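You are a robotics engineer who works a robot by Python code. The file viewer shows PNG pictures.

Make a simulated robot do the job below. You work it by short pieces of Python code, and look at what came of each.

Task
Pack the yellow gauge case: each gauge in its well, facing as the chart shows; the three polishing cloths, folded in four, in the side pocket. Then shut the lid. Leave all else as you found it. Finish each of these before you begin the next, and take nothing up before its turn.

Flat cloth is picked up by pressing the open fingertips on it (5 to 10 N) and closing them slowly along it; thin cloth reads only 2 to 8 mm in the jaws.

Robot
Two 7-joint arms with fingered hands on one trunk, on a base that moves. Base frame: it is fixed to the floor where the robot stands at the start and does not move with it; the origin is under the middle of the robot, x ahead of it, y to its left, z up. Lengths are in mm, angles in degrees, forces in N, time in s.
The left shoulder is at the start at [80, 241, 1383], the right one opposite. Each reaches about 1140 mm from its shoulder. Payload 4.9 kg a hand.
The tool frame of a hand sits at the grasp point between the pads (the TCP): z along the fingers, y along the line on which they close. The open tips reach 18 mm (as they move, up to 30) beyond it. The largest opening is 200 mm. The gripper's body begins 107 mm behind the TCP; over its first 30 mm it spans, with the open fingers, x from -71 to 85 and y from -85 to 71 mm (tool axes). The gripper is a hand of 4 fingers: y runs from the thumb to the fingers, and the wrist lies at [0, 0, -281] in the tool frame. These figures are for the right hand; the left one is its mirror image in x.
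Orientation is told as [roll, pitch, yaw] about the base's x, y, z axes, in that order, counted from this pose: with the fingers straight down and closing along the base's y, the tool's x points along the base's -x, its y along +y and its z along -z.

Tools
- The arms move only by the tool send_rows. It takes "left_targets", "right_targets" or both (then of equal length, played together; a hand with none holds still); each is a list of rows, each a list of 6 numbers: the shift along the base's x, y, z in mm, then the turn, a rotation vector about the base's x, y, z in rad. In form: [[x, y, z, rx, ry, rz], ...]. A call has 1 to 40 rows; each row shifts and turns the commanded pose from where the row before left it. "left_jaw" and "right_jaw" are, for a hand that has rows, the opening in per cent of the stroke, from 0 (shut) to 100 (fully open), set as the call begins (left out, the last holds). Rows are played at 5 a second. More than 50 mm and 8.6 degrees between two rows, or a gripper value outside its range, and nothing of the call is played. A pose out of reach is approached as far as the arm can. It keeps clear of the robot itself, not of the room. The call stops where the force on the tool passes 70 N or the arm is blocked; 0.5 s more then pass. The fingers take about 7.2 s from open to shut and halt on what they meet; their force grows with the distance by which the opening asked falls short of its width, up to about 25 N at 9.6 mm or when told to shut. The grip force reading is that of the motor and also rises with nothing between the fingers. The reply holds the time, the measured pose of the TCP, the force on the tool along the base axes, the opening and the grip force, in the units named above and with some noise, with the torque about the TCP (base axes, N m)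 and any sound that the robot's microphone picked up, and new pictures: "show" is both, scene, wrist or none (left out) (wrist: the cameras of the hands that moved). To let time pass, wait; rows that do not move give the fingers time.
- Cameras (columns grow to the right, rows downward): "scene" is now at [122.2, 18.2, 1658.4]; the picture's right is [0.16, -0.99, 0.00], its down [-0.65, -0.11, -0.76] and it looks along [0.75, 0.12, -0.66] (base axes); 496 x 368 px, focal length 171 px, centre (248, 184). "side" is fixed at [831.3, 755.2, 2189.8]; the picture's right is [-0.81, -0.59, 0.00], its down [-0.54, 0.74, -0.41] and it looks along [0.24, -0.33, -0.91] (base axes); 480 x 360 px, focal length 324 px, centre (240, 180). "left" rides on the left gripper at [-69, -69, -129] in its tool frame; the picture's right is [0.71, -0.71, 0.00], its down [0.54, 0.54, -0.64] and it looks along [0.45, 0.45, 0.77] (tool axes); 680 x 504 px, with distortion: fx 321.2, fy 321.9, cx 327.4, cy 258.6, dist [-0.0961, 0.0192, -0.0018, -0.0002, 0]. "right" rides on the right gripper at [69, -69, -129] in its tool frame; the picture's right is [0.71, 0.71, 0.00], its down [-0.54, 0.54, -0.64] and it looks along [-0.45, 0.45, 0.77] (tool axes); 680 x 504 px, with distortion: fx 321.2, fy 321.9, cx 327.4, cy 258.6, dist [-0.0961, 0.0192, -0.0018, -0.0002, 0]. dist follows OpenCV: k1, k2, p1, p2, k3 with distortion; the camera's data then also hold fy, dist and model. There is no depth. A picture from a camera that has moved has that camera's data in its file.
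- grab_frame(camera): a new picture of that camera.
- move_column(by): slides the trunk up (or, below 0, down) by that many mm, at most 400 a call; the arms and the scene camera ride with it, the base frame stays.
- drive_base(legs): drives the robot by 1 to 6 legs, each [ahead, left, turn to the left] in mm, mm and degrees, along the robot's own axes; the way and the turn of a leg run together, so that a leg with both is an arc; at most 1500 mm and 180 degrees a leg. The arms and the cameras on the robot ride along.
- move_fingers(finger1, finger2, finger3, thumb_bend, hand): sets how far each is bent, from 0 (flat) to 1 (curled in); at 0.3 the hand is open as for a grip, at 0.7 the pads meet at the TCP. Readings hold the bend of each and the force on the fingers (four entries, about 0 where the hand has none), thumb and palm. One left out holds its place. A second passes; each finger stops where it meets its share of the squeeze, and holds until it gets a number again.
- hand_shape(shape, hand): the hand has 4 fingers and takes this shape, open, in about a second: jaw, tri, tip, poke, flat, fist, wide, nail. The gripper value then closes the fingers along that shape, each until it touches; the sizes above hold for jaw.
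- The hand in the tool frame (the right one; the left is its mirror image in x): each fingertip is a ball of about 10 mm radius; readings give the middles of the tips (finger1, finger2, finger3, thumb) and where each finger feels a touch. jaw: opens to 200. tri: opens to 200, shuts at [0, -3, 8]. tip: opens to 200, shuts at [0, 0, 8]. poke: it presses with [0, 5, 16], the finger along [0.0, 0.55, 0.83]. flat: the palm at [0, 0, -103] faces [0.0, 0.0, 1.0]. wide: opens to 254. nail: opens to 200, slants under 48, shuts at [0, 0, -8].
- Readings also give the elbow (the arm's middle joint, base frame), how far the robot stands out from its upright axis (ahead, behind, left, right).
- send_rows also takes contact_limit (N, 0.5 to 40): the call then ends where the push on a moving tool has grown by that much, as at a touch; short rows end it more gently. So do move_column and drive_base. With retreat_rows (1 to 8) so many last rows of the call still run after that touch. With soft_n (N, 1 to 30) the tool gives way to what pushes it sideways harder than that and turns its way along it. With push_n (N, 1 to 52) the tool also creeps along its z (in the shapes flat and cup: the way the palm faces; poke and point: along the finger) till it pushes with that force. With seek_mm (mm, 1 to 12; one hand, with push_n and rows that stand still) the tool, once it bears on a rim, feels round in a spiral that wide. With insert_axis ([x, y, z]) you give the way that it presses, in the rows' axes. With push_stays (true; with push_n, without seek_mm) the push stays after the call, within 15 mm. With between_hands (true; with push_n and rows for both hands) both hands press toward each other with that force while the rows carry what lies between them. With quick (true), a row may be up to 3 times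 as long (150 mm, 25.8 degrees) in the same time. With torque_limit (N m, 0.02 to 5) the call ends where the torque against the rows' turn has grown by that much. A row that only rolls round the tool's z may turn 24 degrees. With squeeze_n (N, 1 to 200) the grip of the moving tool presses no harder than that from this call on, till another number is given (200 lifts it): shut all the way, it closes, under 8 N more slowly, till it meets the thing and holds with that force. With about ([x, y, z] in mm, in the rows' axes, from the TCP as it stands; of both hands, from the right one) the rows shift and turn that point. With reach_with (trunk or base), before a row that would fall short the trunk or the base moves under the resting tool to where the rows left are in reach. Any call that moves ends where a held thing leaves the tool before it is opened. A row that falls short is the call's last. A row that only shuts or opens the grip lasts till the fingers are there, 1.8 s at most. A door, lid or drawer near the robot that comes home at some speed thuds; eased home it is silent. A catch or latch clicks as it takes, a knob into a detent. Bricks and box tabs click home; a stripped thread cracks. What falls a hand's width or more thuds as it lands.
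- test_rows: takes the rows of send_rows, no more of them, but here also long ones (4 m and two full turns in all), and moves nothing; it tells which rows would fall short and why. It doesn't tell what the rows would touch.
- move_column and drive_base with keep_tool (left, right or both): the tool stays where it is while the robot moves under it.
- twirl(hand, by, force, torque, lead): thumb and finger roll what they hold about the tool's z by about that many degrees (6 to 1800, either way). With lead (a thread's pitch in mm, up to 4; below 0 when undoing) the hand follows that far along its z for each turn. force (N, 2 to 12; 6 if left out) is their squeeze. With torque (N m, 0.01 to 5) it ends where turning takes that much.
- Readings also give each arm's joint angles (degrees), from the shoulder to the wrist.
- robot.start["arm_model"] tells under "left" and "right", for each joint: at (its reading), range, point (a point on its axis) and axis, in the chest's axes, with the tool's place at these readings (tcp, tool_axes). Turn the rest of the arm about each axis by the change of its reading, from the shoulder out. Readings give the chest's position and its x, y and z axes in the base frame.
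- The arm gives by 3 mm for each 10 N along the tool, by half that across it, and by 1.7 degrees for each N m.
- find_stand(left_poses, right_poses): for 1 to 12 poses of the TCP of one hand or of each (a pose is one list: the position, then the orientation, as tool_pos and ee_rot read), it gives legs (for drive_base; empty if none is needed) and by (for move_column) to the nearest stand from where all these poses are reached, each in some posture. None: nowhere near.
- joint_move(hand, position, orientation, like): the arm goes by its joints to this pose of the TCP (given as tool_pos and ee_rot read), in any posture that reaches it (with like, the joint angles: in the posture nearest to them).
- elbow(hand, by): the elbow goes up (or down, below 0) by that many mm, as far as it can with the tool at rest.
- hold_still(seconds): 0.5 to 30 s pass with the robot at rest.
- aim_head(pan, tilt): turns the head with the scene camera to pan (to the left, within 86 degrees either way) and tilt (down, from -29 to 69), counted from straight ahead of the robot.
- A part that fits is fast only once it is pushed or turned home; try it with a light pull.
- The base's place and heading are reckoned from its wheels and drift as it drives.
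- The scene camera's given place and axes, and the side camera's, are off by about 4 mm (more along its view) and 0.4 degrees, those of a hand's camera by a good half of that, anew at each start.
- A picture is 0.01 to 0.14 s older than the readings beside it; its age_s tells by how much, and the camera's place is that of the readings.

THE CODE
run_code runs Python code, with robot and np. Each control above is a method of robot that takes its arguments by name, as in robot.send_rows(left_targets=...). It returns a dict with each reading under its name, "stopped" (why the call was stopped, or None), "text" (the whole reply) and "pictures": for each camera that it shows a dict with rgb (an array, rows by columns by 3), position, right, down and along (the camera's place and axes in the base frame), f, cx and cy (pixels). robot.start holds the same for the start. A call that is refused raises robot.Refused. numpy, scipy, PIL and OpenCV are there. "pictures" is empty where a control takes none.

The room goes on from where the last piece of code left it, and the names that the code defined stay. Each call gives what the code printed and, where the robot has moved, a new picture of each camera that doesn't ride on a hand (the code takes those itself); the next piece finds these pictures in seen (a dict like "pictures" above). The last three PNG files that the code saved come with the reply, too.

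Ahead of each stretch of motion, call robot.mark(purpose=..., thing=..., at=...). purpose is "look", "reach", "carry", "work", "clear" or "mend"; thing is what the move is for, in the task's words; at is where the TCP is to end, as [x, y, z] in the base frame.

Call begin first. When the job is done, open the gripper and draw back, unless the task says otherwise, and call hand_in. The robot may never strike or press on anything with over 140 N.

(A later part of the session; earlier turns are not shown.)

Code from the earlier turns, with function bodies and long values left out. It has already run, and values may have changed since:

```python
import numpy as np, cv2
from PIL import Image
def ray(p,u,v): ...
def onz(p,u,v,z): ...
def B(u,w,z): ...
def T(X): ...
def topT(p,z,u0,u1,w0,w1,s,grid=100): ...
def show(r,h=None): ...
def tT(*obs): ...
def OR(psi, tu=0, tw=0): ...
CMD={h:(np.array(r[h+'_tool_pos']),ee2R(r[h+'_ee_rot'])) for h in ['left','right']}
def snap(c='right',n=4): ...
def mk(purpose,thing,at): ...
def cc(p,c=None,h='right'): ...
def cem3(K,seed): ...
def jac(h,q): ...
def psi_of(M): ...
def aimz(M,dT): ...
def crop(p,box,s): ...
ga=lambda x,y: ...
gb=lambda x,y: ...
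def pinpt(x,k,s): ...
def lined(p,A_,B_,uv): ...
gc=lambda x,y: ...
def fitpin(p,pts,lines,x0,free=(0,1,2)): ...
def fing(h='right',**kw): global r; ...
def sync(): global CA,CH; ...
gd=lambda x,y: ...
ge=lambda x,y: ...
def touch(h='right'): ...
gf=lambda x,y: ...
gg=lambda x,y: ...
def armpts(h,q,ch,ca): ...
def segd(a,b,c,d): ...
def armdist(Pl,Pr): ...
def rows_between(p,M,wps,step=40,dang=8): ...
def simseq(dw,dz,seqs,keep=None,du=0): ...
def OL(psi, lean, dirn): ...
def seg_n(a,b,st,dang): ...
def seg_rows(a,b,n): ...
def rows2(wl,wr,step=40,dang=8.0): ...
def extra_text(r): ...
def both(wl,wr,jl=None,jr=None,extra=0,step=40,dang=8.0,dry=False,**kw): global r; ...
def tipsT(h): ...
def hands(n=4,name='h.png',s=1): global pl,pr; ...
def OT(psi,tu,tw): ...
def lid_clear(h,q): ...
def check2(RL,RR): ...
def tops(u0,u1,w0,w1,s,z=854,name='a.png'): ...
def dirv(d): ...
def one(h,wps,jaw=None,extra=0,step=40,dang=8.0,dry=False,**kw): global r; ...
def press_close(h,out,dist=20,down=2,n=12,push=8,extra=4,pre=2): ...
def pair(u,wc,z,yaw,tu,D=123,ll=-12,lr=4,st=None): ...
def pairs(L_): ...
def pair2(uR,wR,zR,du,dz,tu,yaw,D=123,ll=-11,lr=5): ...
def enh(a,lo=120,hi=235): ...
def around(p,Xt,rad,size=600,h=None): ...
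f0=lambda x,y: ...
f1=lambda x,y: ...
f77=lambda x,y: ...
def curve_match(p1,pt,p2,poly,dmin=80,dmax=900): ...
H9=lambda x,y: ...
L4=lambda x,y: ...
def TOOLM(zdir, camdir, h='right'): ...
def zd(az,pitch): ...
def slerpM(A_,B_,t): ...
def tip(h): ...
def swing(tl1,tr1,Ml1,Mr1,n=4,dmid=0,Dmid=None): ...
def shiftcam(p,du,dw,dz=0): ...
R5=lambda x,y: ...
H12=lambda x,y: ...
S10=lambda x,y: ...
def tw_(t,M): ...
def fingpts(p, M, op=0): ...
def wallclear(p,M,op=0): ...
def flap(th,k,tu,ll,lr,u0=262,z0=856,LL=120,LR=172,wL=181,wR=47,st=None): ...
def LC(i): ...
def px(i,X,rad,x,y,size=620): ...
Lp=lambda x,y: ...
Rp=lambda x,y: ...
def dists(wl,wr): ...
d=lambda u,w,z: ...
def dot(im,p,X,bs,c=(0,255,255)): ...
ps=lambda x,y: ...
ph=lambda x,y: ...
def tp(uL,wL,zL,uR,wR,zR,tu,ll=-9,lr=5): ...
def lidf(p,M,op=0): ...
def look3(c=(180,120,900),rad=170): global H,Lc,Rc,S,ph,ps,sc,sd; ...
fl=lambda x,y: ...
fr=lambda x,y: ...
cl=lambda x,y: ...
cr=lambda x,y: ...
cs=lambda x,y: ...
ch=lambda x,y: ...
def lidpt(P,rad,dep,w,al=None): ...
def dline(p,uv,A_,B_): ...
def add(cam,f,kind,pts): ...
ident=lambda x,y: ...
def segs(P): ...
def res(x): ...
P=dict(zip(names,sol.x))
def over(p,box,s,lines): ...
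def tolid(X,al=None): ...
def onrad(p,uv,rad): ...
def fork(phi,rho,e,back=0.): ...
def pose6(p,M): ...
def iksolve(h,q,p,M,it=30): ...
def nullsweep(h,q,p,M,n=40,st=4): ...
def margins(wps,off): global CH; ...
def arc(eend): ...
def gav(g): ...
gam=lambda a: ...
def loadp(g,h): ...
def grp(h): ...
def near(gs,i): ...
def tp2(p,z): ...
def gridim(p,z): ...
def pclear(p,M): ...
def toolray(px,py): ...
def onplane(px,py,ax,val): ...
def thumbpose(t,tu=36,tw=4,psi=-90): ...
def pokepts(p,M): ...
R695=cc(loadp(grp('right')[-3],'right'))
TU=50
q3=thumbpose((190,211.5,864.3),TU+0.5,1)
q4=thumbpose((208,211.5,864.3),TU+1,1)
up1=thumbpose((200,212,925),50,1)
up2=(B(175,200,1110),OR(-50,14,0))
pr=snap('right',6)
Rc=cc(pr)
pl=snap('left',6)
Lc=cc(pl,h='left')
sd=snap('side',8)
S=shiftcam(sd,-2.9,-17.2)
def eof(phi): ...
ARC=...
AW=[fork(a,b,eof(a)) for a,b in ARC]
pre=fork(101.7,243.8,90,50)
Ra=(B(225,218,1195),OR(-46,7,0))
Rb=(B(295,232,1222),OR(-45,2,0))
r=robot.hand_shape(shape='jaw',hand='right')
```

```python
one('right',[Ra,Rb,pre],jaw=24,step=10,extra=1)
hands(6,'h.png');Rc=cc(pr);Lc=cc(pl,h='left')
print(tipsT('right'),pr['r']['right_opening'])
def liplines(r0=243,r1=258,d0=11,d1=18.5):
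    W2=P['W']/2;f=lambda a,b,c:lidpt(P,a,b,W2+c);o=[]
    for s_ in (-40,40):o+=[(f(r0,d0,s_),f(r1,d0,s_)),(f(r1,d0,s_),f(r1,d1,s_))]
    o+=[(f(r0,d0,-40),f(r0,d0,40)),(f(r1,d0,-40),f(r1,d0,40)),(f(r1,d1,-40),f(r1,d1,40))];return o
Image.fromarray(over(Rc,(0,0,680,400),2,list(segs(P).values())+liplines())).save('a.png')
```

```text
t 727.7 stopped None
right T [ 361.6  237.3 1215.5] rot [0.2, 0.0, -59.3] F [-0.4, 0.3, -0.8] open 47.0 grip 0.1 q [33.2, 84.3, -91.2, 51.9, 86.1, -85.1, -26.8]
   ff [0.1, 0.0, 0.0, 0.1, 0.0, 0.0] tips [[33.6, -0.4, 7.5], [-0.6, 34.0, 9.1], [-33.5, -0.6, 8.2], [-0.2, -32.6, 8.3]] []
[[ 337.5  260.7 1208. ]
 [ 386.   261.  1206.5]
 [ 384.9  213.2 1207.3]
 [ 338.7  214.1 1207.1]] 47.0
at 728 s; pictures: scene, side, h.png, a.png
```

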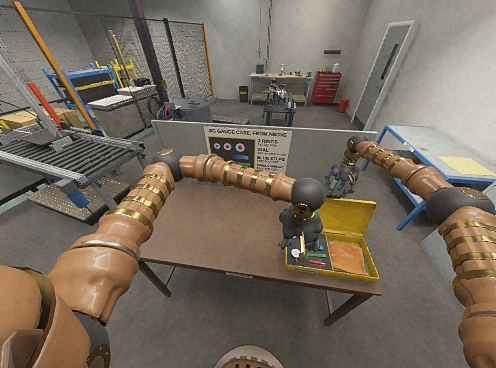

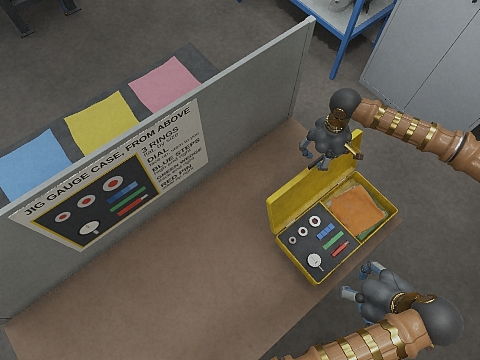

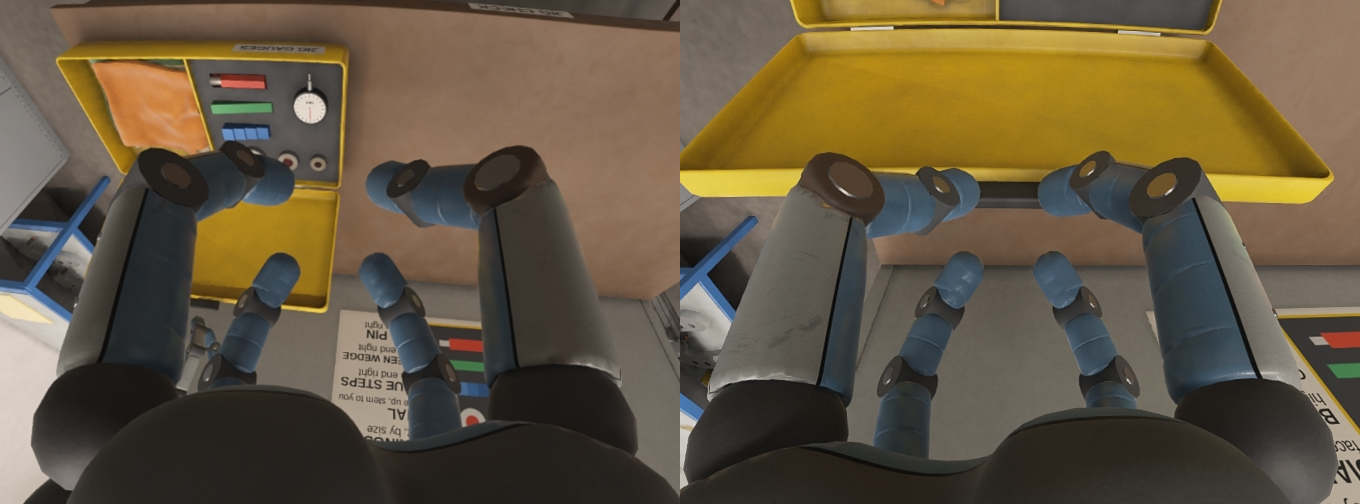

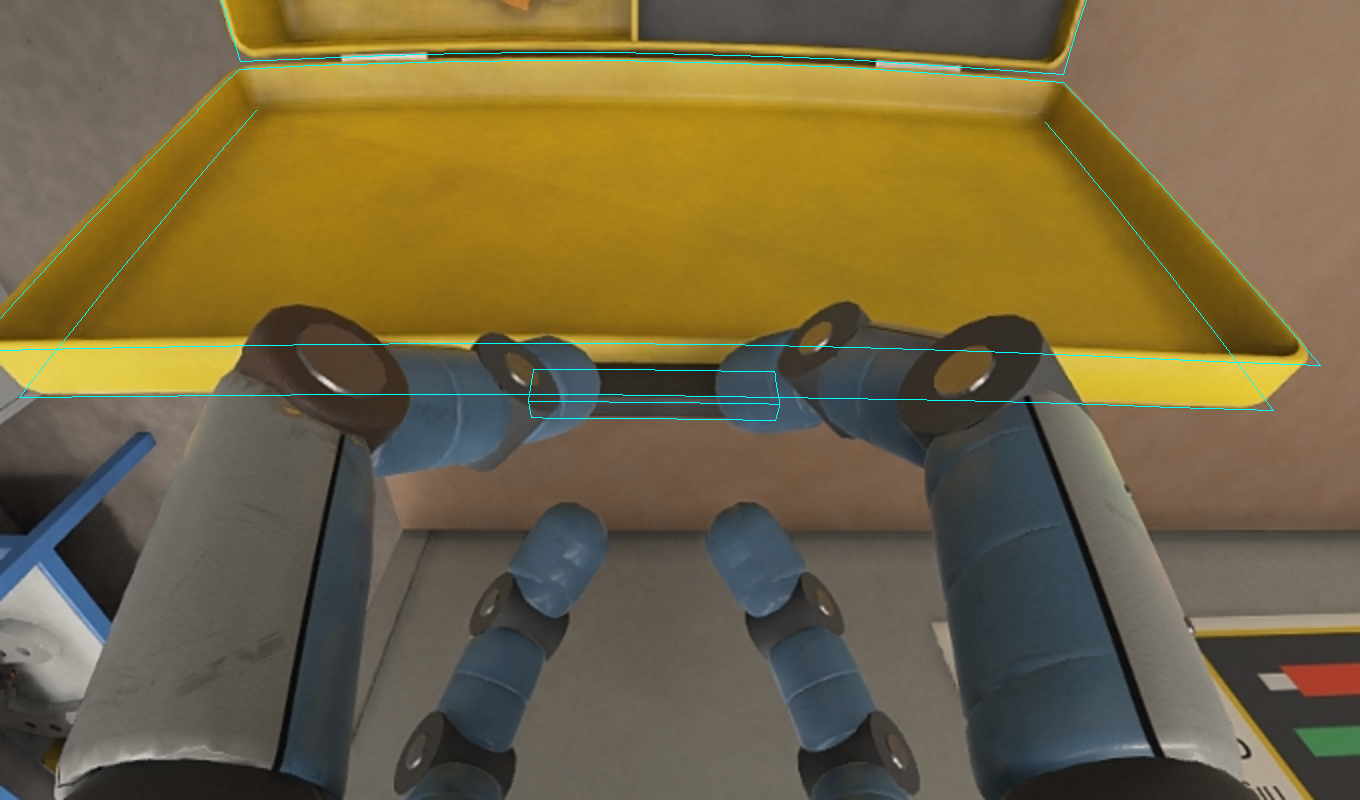

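```python
gr=grp('right');R721=cc(loadp(gr[-2],'right'));R687=cc(loadp(near(gr,2886),'right'));print(T(np.array(R721['position'])))
Image.fromarray(gam(np.hstack([crop(pr,(280,150,380,230),8),crop(R721,(320,370,420,450),8)]))).save('a.png')
Image.fromarray(over(R721,(100,0,680,460),2,list(segs(P).values())+liplines())).save('b.png')
Image.fromarray(gam(np.hstack([over(Lc,(150,270,350,330),4,liplines()+[segs(P)['lt']]),over(R687,(280,280,480,340),4,liplines()+[segs(P)['lt']])]))).save('c.png')
```

```text
[  49.28494498  207.10673534 1212.54180269]
at 728 s; pictures: a.png, b.png, c.png
```

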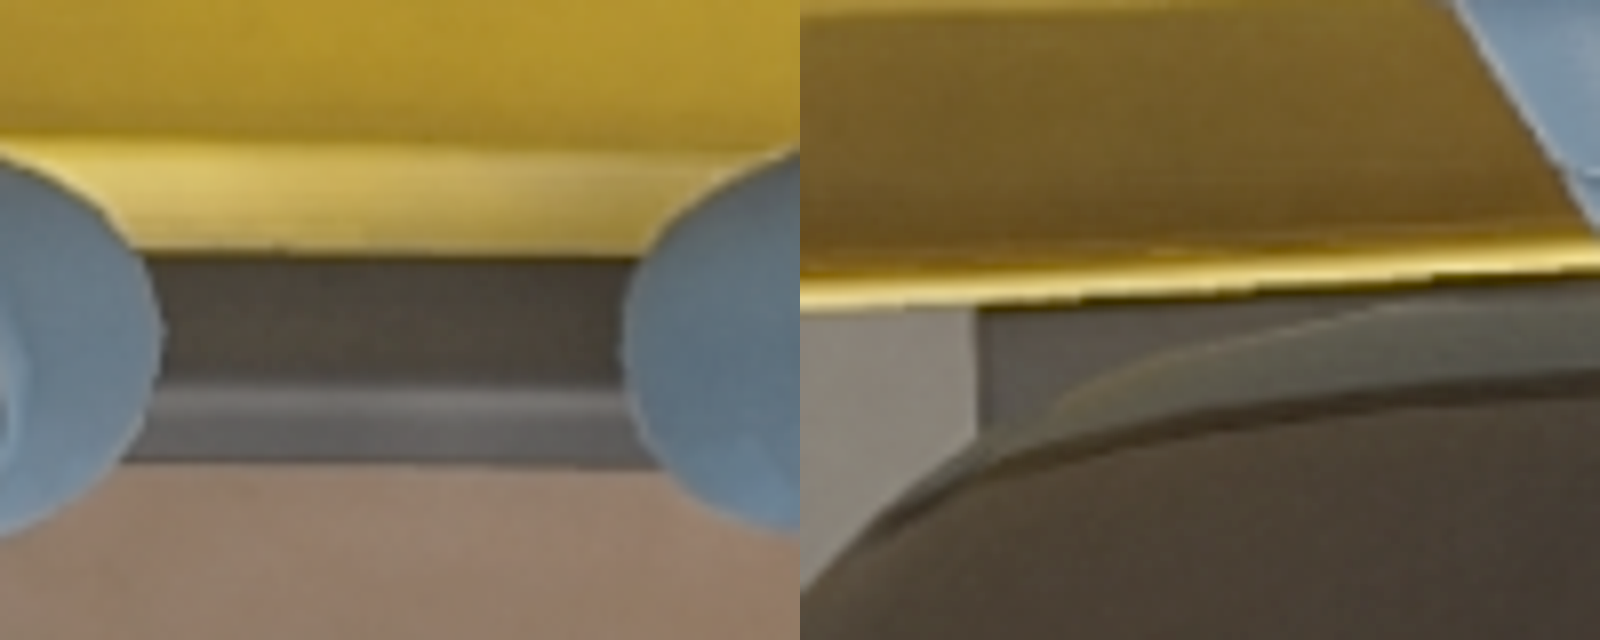

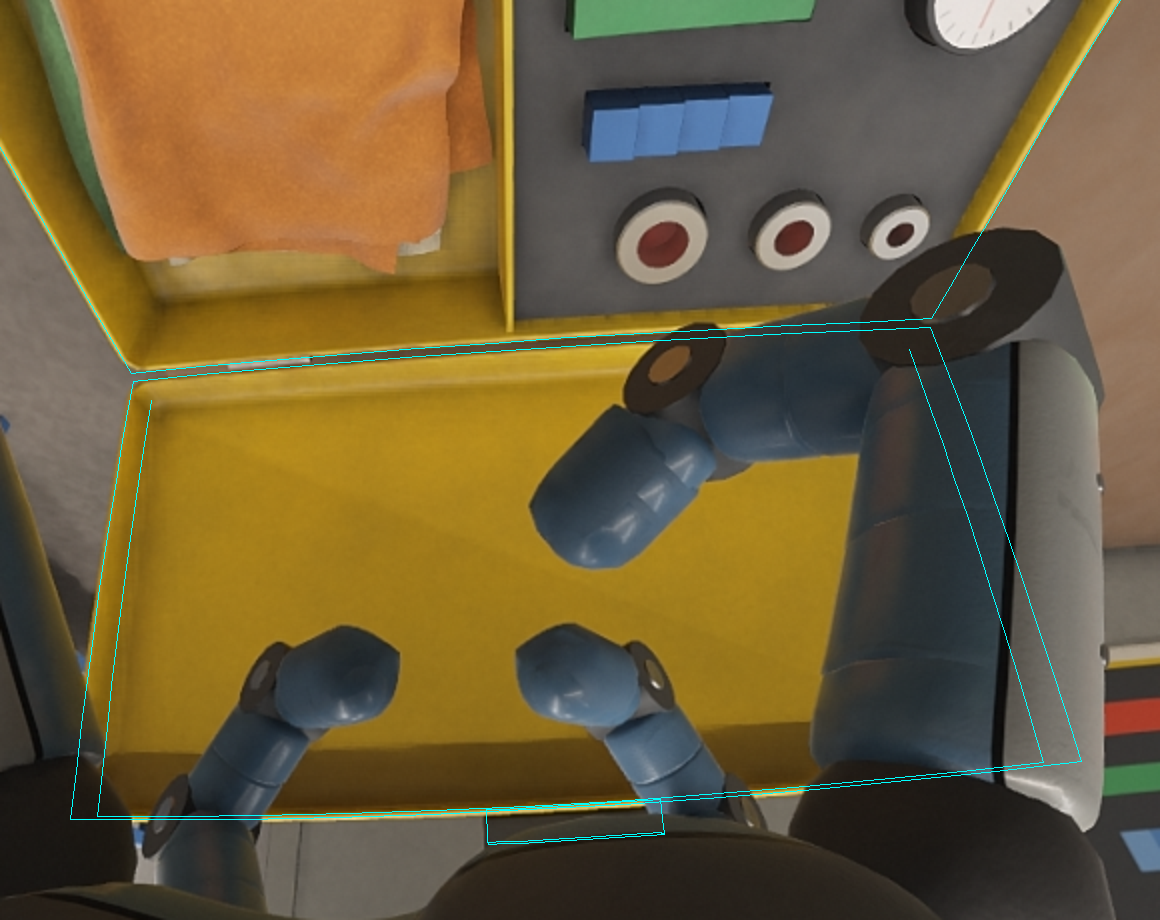

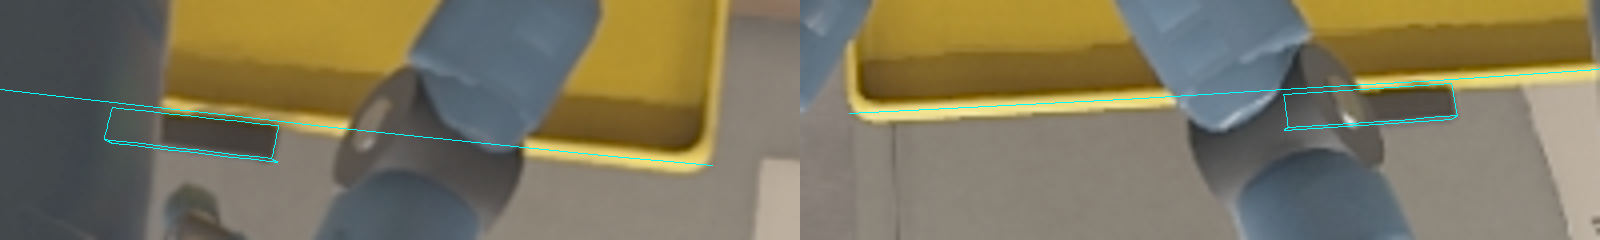

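```python
def ondep(p,uv,dep):
    o,dd=ray(p,*uv);a=tolid(T(o));b=tolid(T(o+dd*100));t=(dep-a[1])/(b[1]-a[1]);return (a+(b-a)*t).round(1)
print('front face rad',ondep(R721,(369.5,406.7),0),ondep(R721,(369.5,406.7),-2))
print('rim inner edge',onrad(Rc,(329.5,167.4),241),'lip base',onrad(Rc,(329.5,181.5),244))
for rr in (256,258,260):print(rr,'lip near top',onrad(Rc,(329.5,198),rr),'far top',onrad(Rc,(329.5,207.6),rr))
print('lip top from afar',ondep(R687,(280+(1420-800)/4-.5,280+121/4-.5),17),ondep(Lc,(150+220/4-.5,270+153/4-.5),17))
print('lid outer edge',onrad(Rc,(600,202),243),onrad(Rc,(60,196.5),243))
print('hinge',tT((Rc,192,28),(R721,235,181.5)))
print('front rim', [T(onz(R687,*q,919)).round(1) for q in [(330,62.2),(480,64.5)]],[T(onz(Lc,*q,919)).round(1) for q in [(120,56.5),(300,59)]])
```

```text
front face rad [245.3   0.  -16.2] [245.2  -2.  -16.3]
rim inner edge [241.   -1.6   1.6] lip base [244.    7.5   1.8]
256 lip near top [256.   10.6   1.8] far top [256.   19.3   1.9]
258 lip near top [258.    8.6   1.7] far top [258.   17.2   1.9]
260 lip near top [260.    6.7   1.7] far top [260.   15.2   1.8]
lip top from afar [258.1  17.   24.2] [257.  17.  13.]
lid outer edge [243.   20.9 203.5] [ 243.    21.3 -193.3]
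hinge (array([284.1,  87.9, 921. ]), [0.2, 0.2])
front rim [array([ 45.3,  80.6, 919. ]), array([ 47.3, 311. , 919. ])] [array([ 45.2, 130.9, 919. ]), array([ 49.4, 411.4, 919. ])]
at 728 s; pictures: none, as the robot has not moved
```

```python
one('right',[AW[0]+(12,)],contact_limit=6)
print(tipsT('right'))
if not r['stopped']:
    mk('work','lid of the gauge case',AW[-1][0])
    one('right',[AW[1]+(8,),AW[2]+(8,),fork(78,256,eof(78))+(8,)],contact_limit=12)
    print(tipsT('right'))
hands(3,'h.png');Rc=cc(pr);Lc=cc(pl,h='left')
```

```text
t 730.8 stopped None
right T [ 361.   238.1 1165.6] rot [0.2, -0.1, -59.3] F [0.9, -0.8, -0.4] open 47.0 grip 0.0 q [32.2, 81.5, -93.4, 49.7, 85.5, -81.4, -27.8]
   ff [0.1, 0.0, 0.0, 0.0, 0.1, 0.0] tips [[33.6, -0.4, 7.5], [-0.6, 34.0, 9.1], [-33.5, -0.6, 8.2], [-0.2, -32.6, 8.3]] []
[[ 337.   261.5 1158. ]
 [ 385.5  261.7 1156.6]
 [ 384.4  214.  1157.5]
 [ 338.2  214.8 1157.2]]
t 735.5 stopped None
right T [ 256.5  239.5 1180.6] rot [3.4, -3.3, -59.7] F [1.5, -1.6, 0.2] open 47.4 grip 0.1 q [50.5, 82.2, -95.8, 85.0, 79.7, -79.5, -9.8]
   ff [0.0, 0.4, 2.1, 0.1, 0.0, 0.0] tips [[33.6, -0.4, 7.5], [-0.6, 34.0, 9.1], [-33.5, -0.6, 8.2], [-0.2, -32.6, 8.3]] []
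[[ 233.2  263.1 1171.2]
 [ 281.7  263.1 1173.6]
 [ 280.3  215.3 1174.3]
 [ 234.3  216.4 1170.4]]
at 736 s; pictures: scene, side, h.png
```

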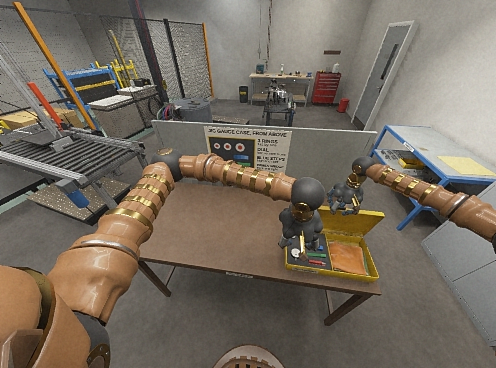

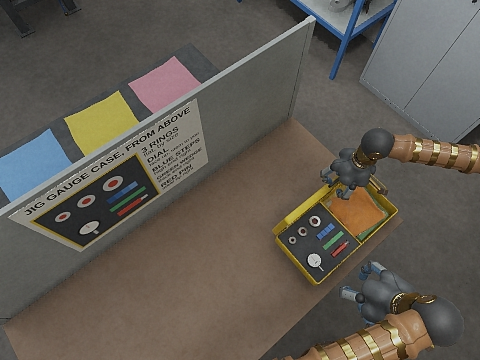

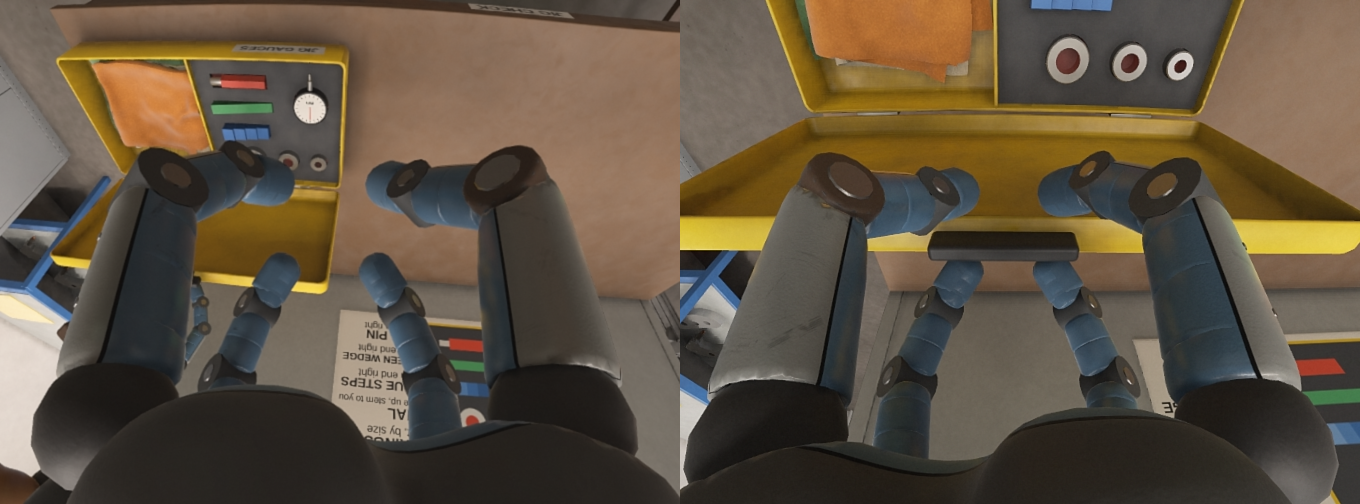

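```python
ARC2=[(70,256),(60,255.8),(50,255.5),(40,255.3),(30,255),(22,255),(15,254.8)]
one('right',[fork(a,b,eof(a)) for a,b in ARC2],step=17)
print(tipsT('right'))
hands(3,'h.png');Rc=cc(pr);Lc=cc(pl,h='left')
```

```text
t 740.1 stopped None
right T [  52.2  243.1 1007. ] rot [33.5, -29.0, -68.3] F [-1.0, 0.3, -1.8] open 49.1 grip 0.0 q [95.6, 58.8, -131.2, 122.3, 3.5, -50.8, 15.3]
   ff [0.5, 0.1, 0.0, 0.0, 1.0, 0.0] tips [[33.4, -0.3, 7.9], [-0.6, 34.0, 9.1], [-33.3, 0.0, 8.7], [0.1, -35.4, 8.6]] []
[[  40.2  266.5  984.9]
 [  76.3  266.7 1017.1]
 [  75.3  219.6 1016.8]
 [  39.7  218.1  983.6]]
at 740 s; pictures: scene, side, h.png
```

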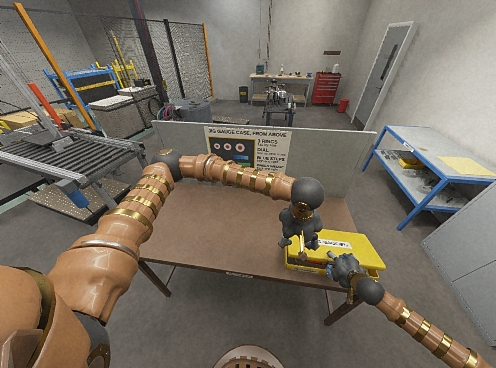

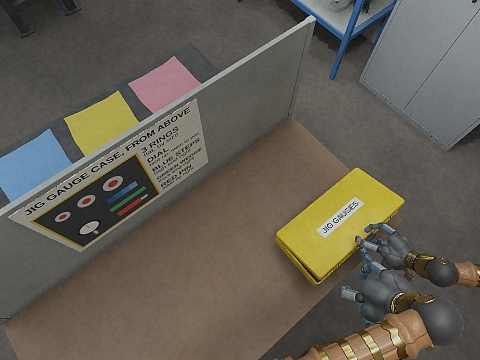

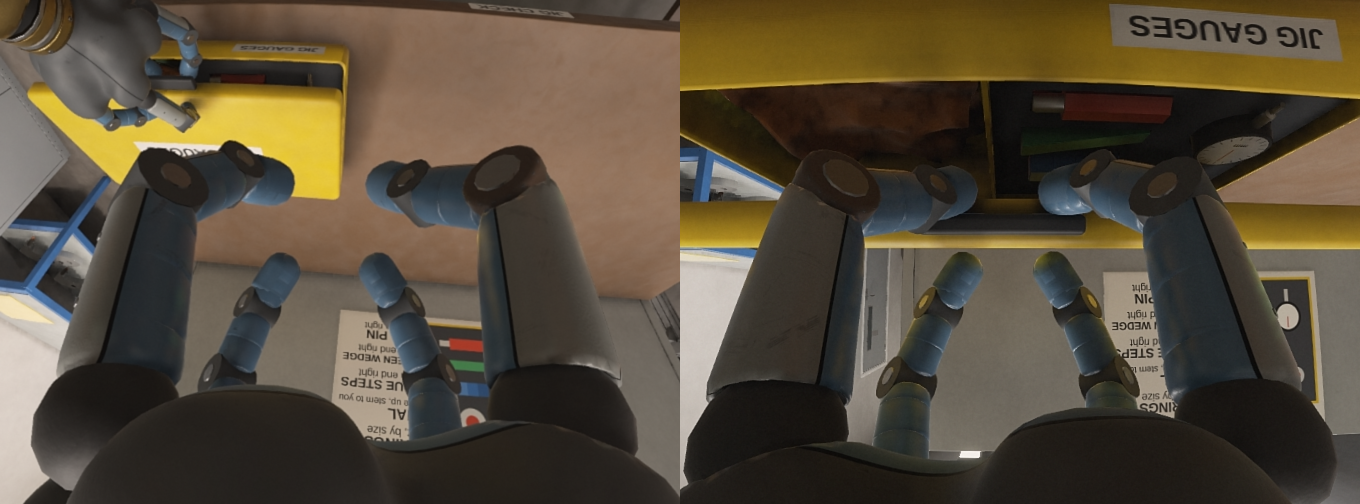

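```python
ARC3=[(9,254.8,8),(4,254.8,5),(0.2,254.8,3.5),(-2.2,255,2.5)]
wp=[fork(a,b,eof(a))+(s_,) for a,b,s_ in ARC3]
one('right',wp,dry=True)
one('right',wp,contact_limit=9)
print(tipsT('right'));print([l for l in r['text'].split('\n') if 'sound' in l or 'click' in l or 'thud' in l])
hands(4,'h.png');Rc=cc(pr);Lc=cc(pl,h='left')
```

```text
rows 19 min d 340 end L [ 17.  86. -89. 125.  72. -91.  63.] R [ 105.   50. -139.  112.  -15.  -38.   19.] J4 range 125.0 125.0 112.0 122.0
lid L [375, 375, 375, 375, 375, 375, 375, 375, 375, 375, 375, 375, 375, 375, 375, 375, 375, 375, 375]
lid R [235, 236, 236, 237, 236, 236, 236, 235, 235, 235, 234, 234, 234, 234, 233, 233, 232, 232, 232]
['every row is in reach']
t 744.6 stopped stopped in row 19 (right hand): the force on the tool changed by as much as was asked; the commanded pose now lies on the row's line, as far along as the tool got
right T [ 40.3 242.8 942.8] rot [41.2, -33.0, -72.5] F [-1.8, -0.1, -1.1] open 49.0 grip 0.1 q [98.0, 55.8, -140.6, 113.3, -20.1, -40.4, 32.2]
   ff [1.5, 4.1, 7.2, 0.0, 7.8, 0.0] tips [[33.4, -0.3, 7.9], [0.0, 35.3, 7.2], [-35.1, 0.9, 8.3], [0.6, -33.9, 8.4]] ['heard: click', "stopped in row 19 (right hand): the force on the tool changed by as much as was asked; the commanded pose now lies on the row's line, as far along as the tool got"]
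[[ 31.5 266.4 919.5]
 [ 61.7 267.6 957.8]
 [ 62.7 218.5 957.2]
 [ 31.3 219.5 918.4]]
['heard: click']
at 745 s; pictures: scene, side, h.png
```

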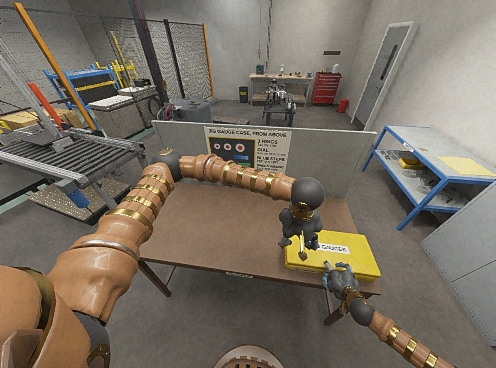

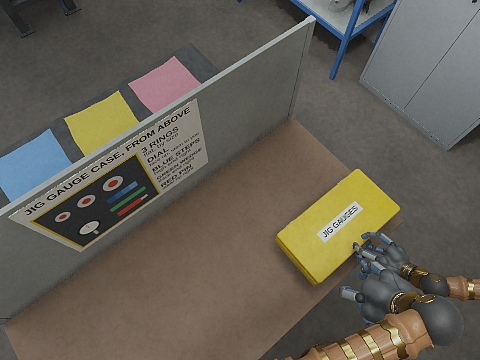

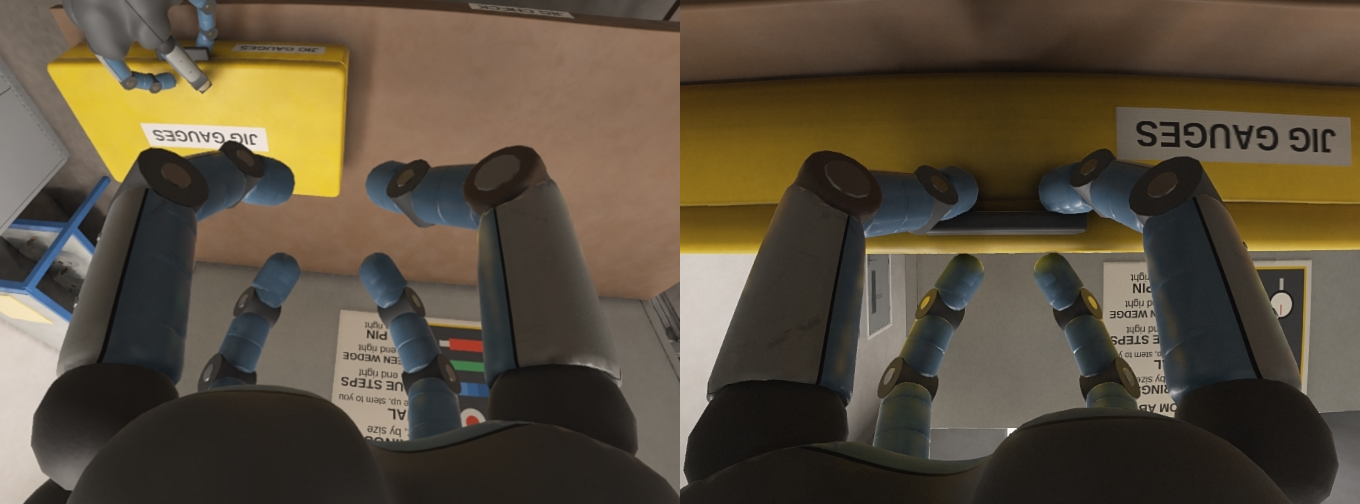

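```python
Image.fromarray(gam(np.vstack([crop(pr,(0,170,340,270),4),crop(pr,(340,170,680,270),4)]))).save('a.png')
def onu(p,uv,u):
    o,dd=ray(p,*uv);a=T(o);b=T(o+dd*100);t=(u-a[0])/(b[0]-a[0]);return (a+(b-a)*t).round(1)
g_=pr['rgb'].astype(float).mean(2)
for x in (30,80,600,650):
    col=g_[190:220,x-3:x+4].mean(1);print(x,col.round().astype(int),onu(Rc,(x,190+np.argmin(col)),46))
print(r['text'][-600:])
```

```text
30 [ 91  92  93  93  93  94  94  94  94  93  93  89  87  94 102  87  51  49
  54  54  56  57  58  59  60  60  60  60  62  62] [ 46.   74.4 921. ]
80 [93 93 93 92 92 92 93 93 92 91 87 90 96 87 58 47 51 53 53 54 56 56 56 56
 57 58 58 58 58 59] [ 46.  105.9 920.7]
600 [ 89  91  91  92  92  91  91  90  88  86 101 115  71  49  53  58  58  59
  60  60  60  60  60  61  61  61  62  63  64  65] [ 46.  395.  921.4]
650 [ 93  93  94  93  93  93  94  94  94  91  87 102 122  88  49  56  59  60
  61  63  62  62  62  62  63  63  64  65  65  65] [ 46.  427.1 921.6]
8, -140.6, 113.3, -20.1, -40.4, 32.2]
right_elbow: [52.0, 132.0, 1304.0]
right joints allow a turn about the tool's z of: [150.0, -230.0]
trunk travel left (down, up): [-600.0, 240.0]
robot x, y, heading: [152.2, 719.5, -15.1]
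stands out: [600.0, 300.0, 400.0, 690.0]
chest position: [154.9, 715.9, 1582.1]
chest axes: [[0.9656, -0.2602, -0.003], [0.2602, 0.9656, 0.0017], [0.0025, -0.0024, 1.0]]
head pan, tilt: [9.4, 40.6]
heard: click
stopped in row 19 (right hand): the force on the tool changed by as much as was asked; the commanded pose now lies on the row's line, as far along as the tool got
at 745 s; pictures: a.png
```

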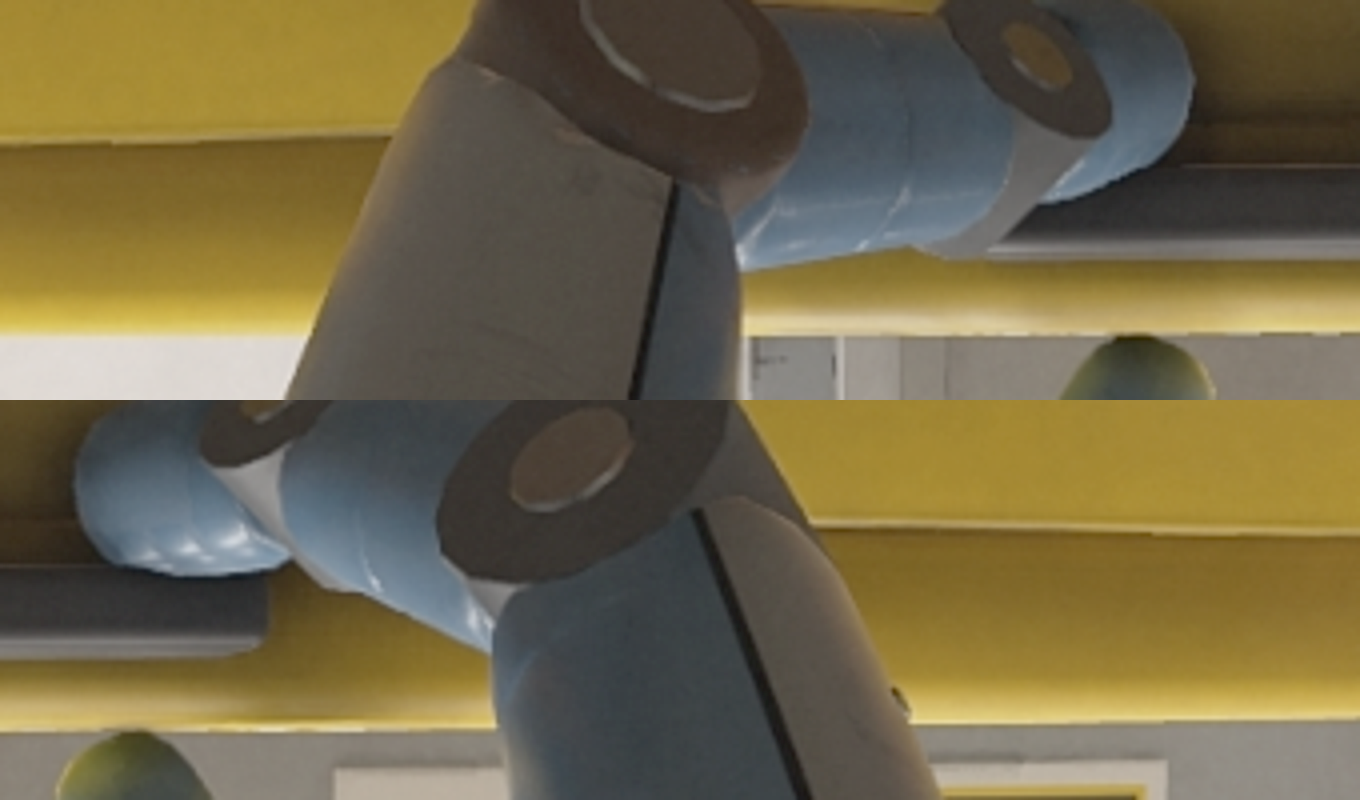

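```python
p0,M0=CMD['right'];t0=T(p0);Lh=CMD['left']
WR=[(p0+d(-1,0,0),M0),(p0+d(-4,0,0),M0),(B(t0[0]-22,t0[1],t0[2]+3),OR(-45,48,0)),(B(0,235,1000),OR(-45,38,0)),(B(-15,205,1100),OR(-45,24,0)),(B(-25,180,1170),OR(-45,16,0))]
WL=[Lh+(s_,) for s_ in (0.6,1.6,7,20,30,30)]
both(WL,WR,dry=True)
```

```text
rows 17 min d 312 end L [ 17.  86. -89. 124.  72. -91.  63.] R [  82.  103. -121.  135.   60.  -51.   18.] J4 range 124.0 125.0 113.0 135.0
lid L [374, 374, 374, 374, 374, 374, 374, 374, 374, 374, 374, 374, 374, 374, 374, 374, 374]
lid R [234, 234, 236, 237, 243, 248, 254, 262, 271, 279, 287, 296, 305, 314, 321, 329, 337]
['every row is in reach']
at 745 s; pictures: scene, side
```

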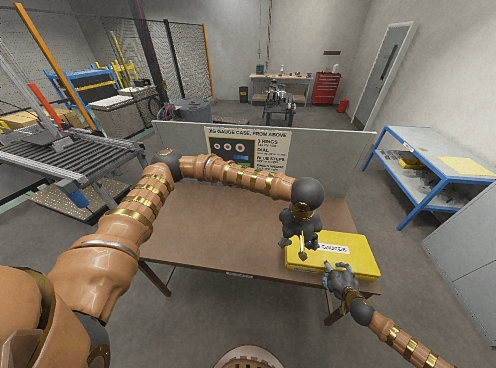

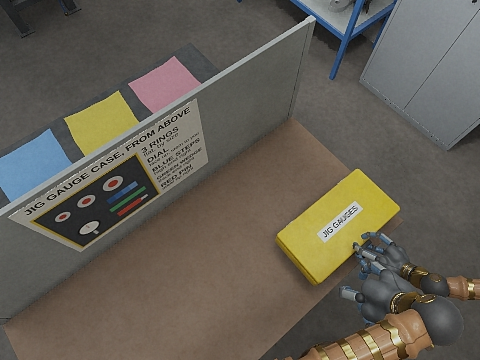

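```python
mk('clear','lid of the gauge case',WR[-1][0])
both(WL,WR,jl=60,jr=60,extra=1)
print([l for l in r['text'].split('\n') if 'heard' in l])
hands(4,'h.png');Rc=cc(pr);Lc=cc(pl,h='left')
sd=snap('side',8);sc=snap('scene',8)
s0=np.array(Image.open('pics/000_side.png').convert('RGB'))
Image.fromarray(np.hstack([s0,sd['rgb']])).resize((1920,720),Image.LANCZOS).save('a.png')
Image.fromarray(gam(np.hstack([crop(pl,(30,20,370,200),2),crop(pr,(160,0,640,180),2)]))).save('b.png')
```

```text
t 749.5 stopped None
left T [ -15.4  491.5 1300.5] rot [14.2, 5.4, -148.5] F [-0.2, 0.9, -1.3] open 119.4 grip 0.1 q [16.8, 86.4, -89.1, 124.7, 72.2, -91.3, 63.1]
right T [ -24.3  179.7 1169.6] rot [10.8, -10.8, -60.1] F [1.1, 1.1, -1.6] open 120.2 grip 0.0 q [81.1, 103.8, -121.3, 134.7, 61.2, -50.0, 16.8]
   left ff [0.1, 0.0, 0.0, 0.0, 0.1, 0.0] tips [[-69.7, -0.2, 9.0], [-0.3, 69.3, 7.8], [69.2, -0.2, 8.4], [-0.1, -70.0, 7.6]]
   right ff [0.0, 0.0, 0.0, 0.0, 0.1, 0.0] tips [[71.1, 0.5, 8.5], [0.0, 69.6, 7.4], [-69.4, -0.2, 7.9], [0.6, -70.1, 8.3]]
[]
at 750 s; pictures: scene, side, h.png, a.png, b.png
```

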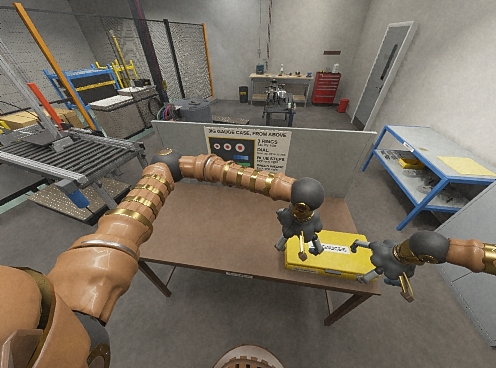

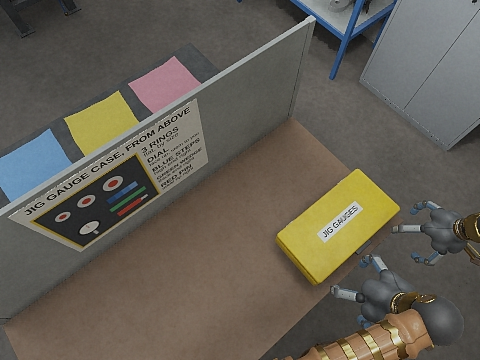

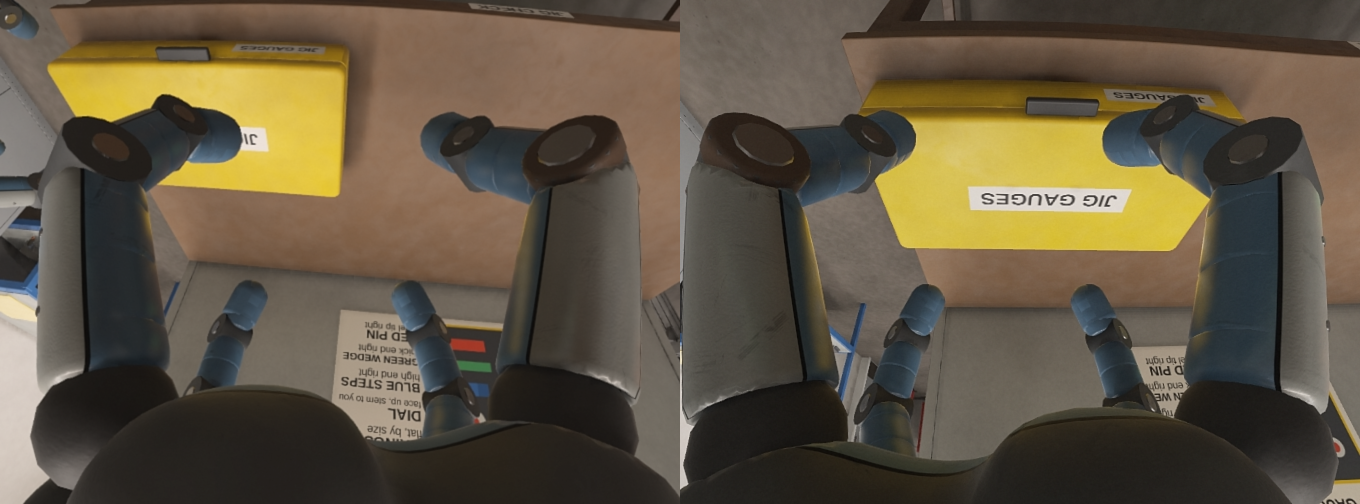

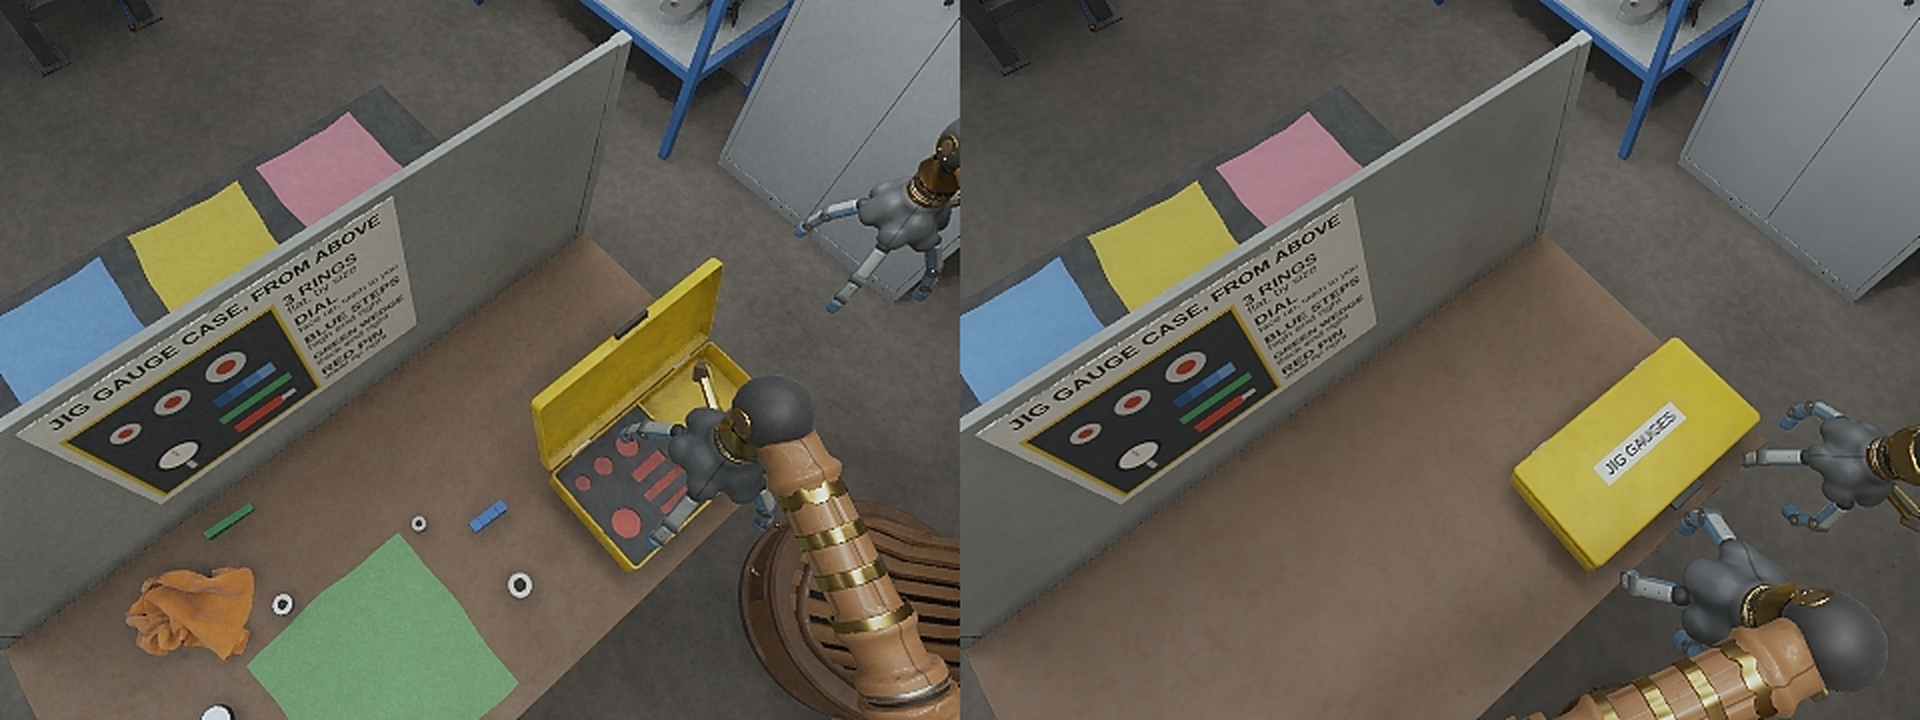

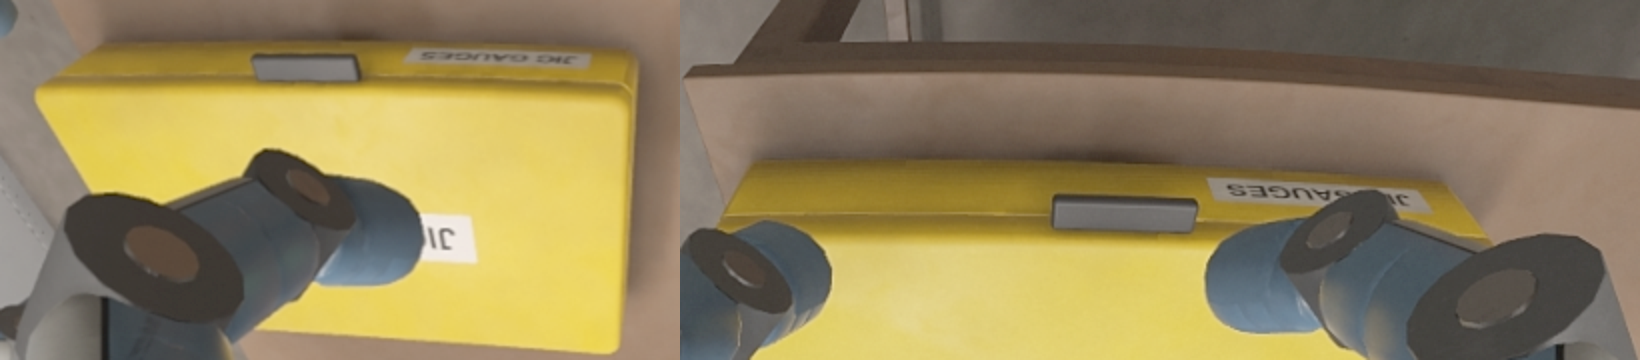

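Request:
hand_in()

```text
Handed in.
```

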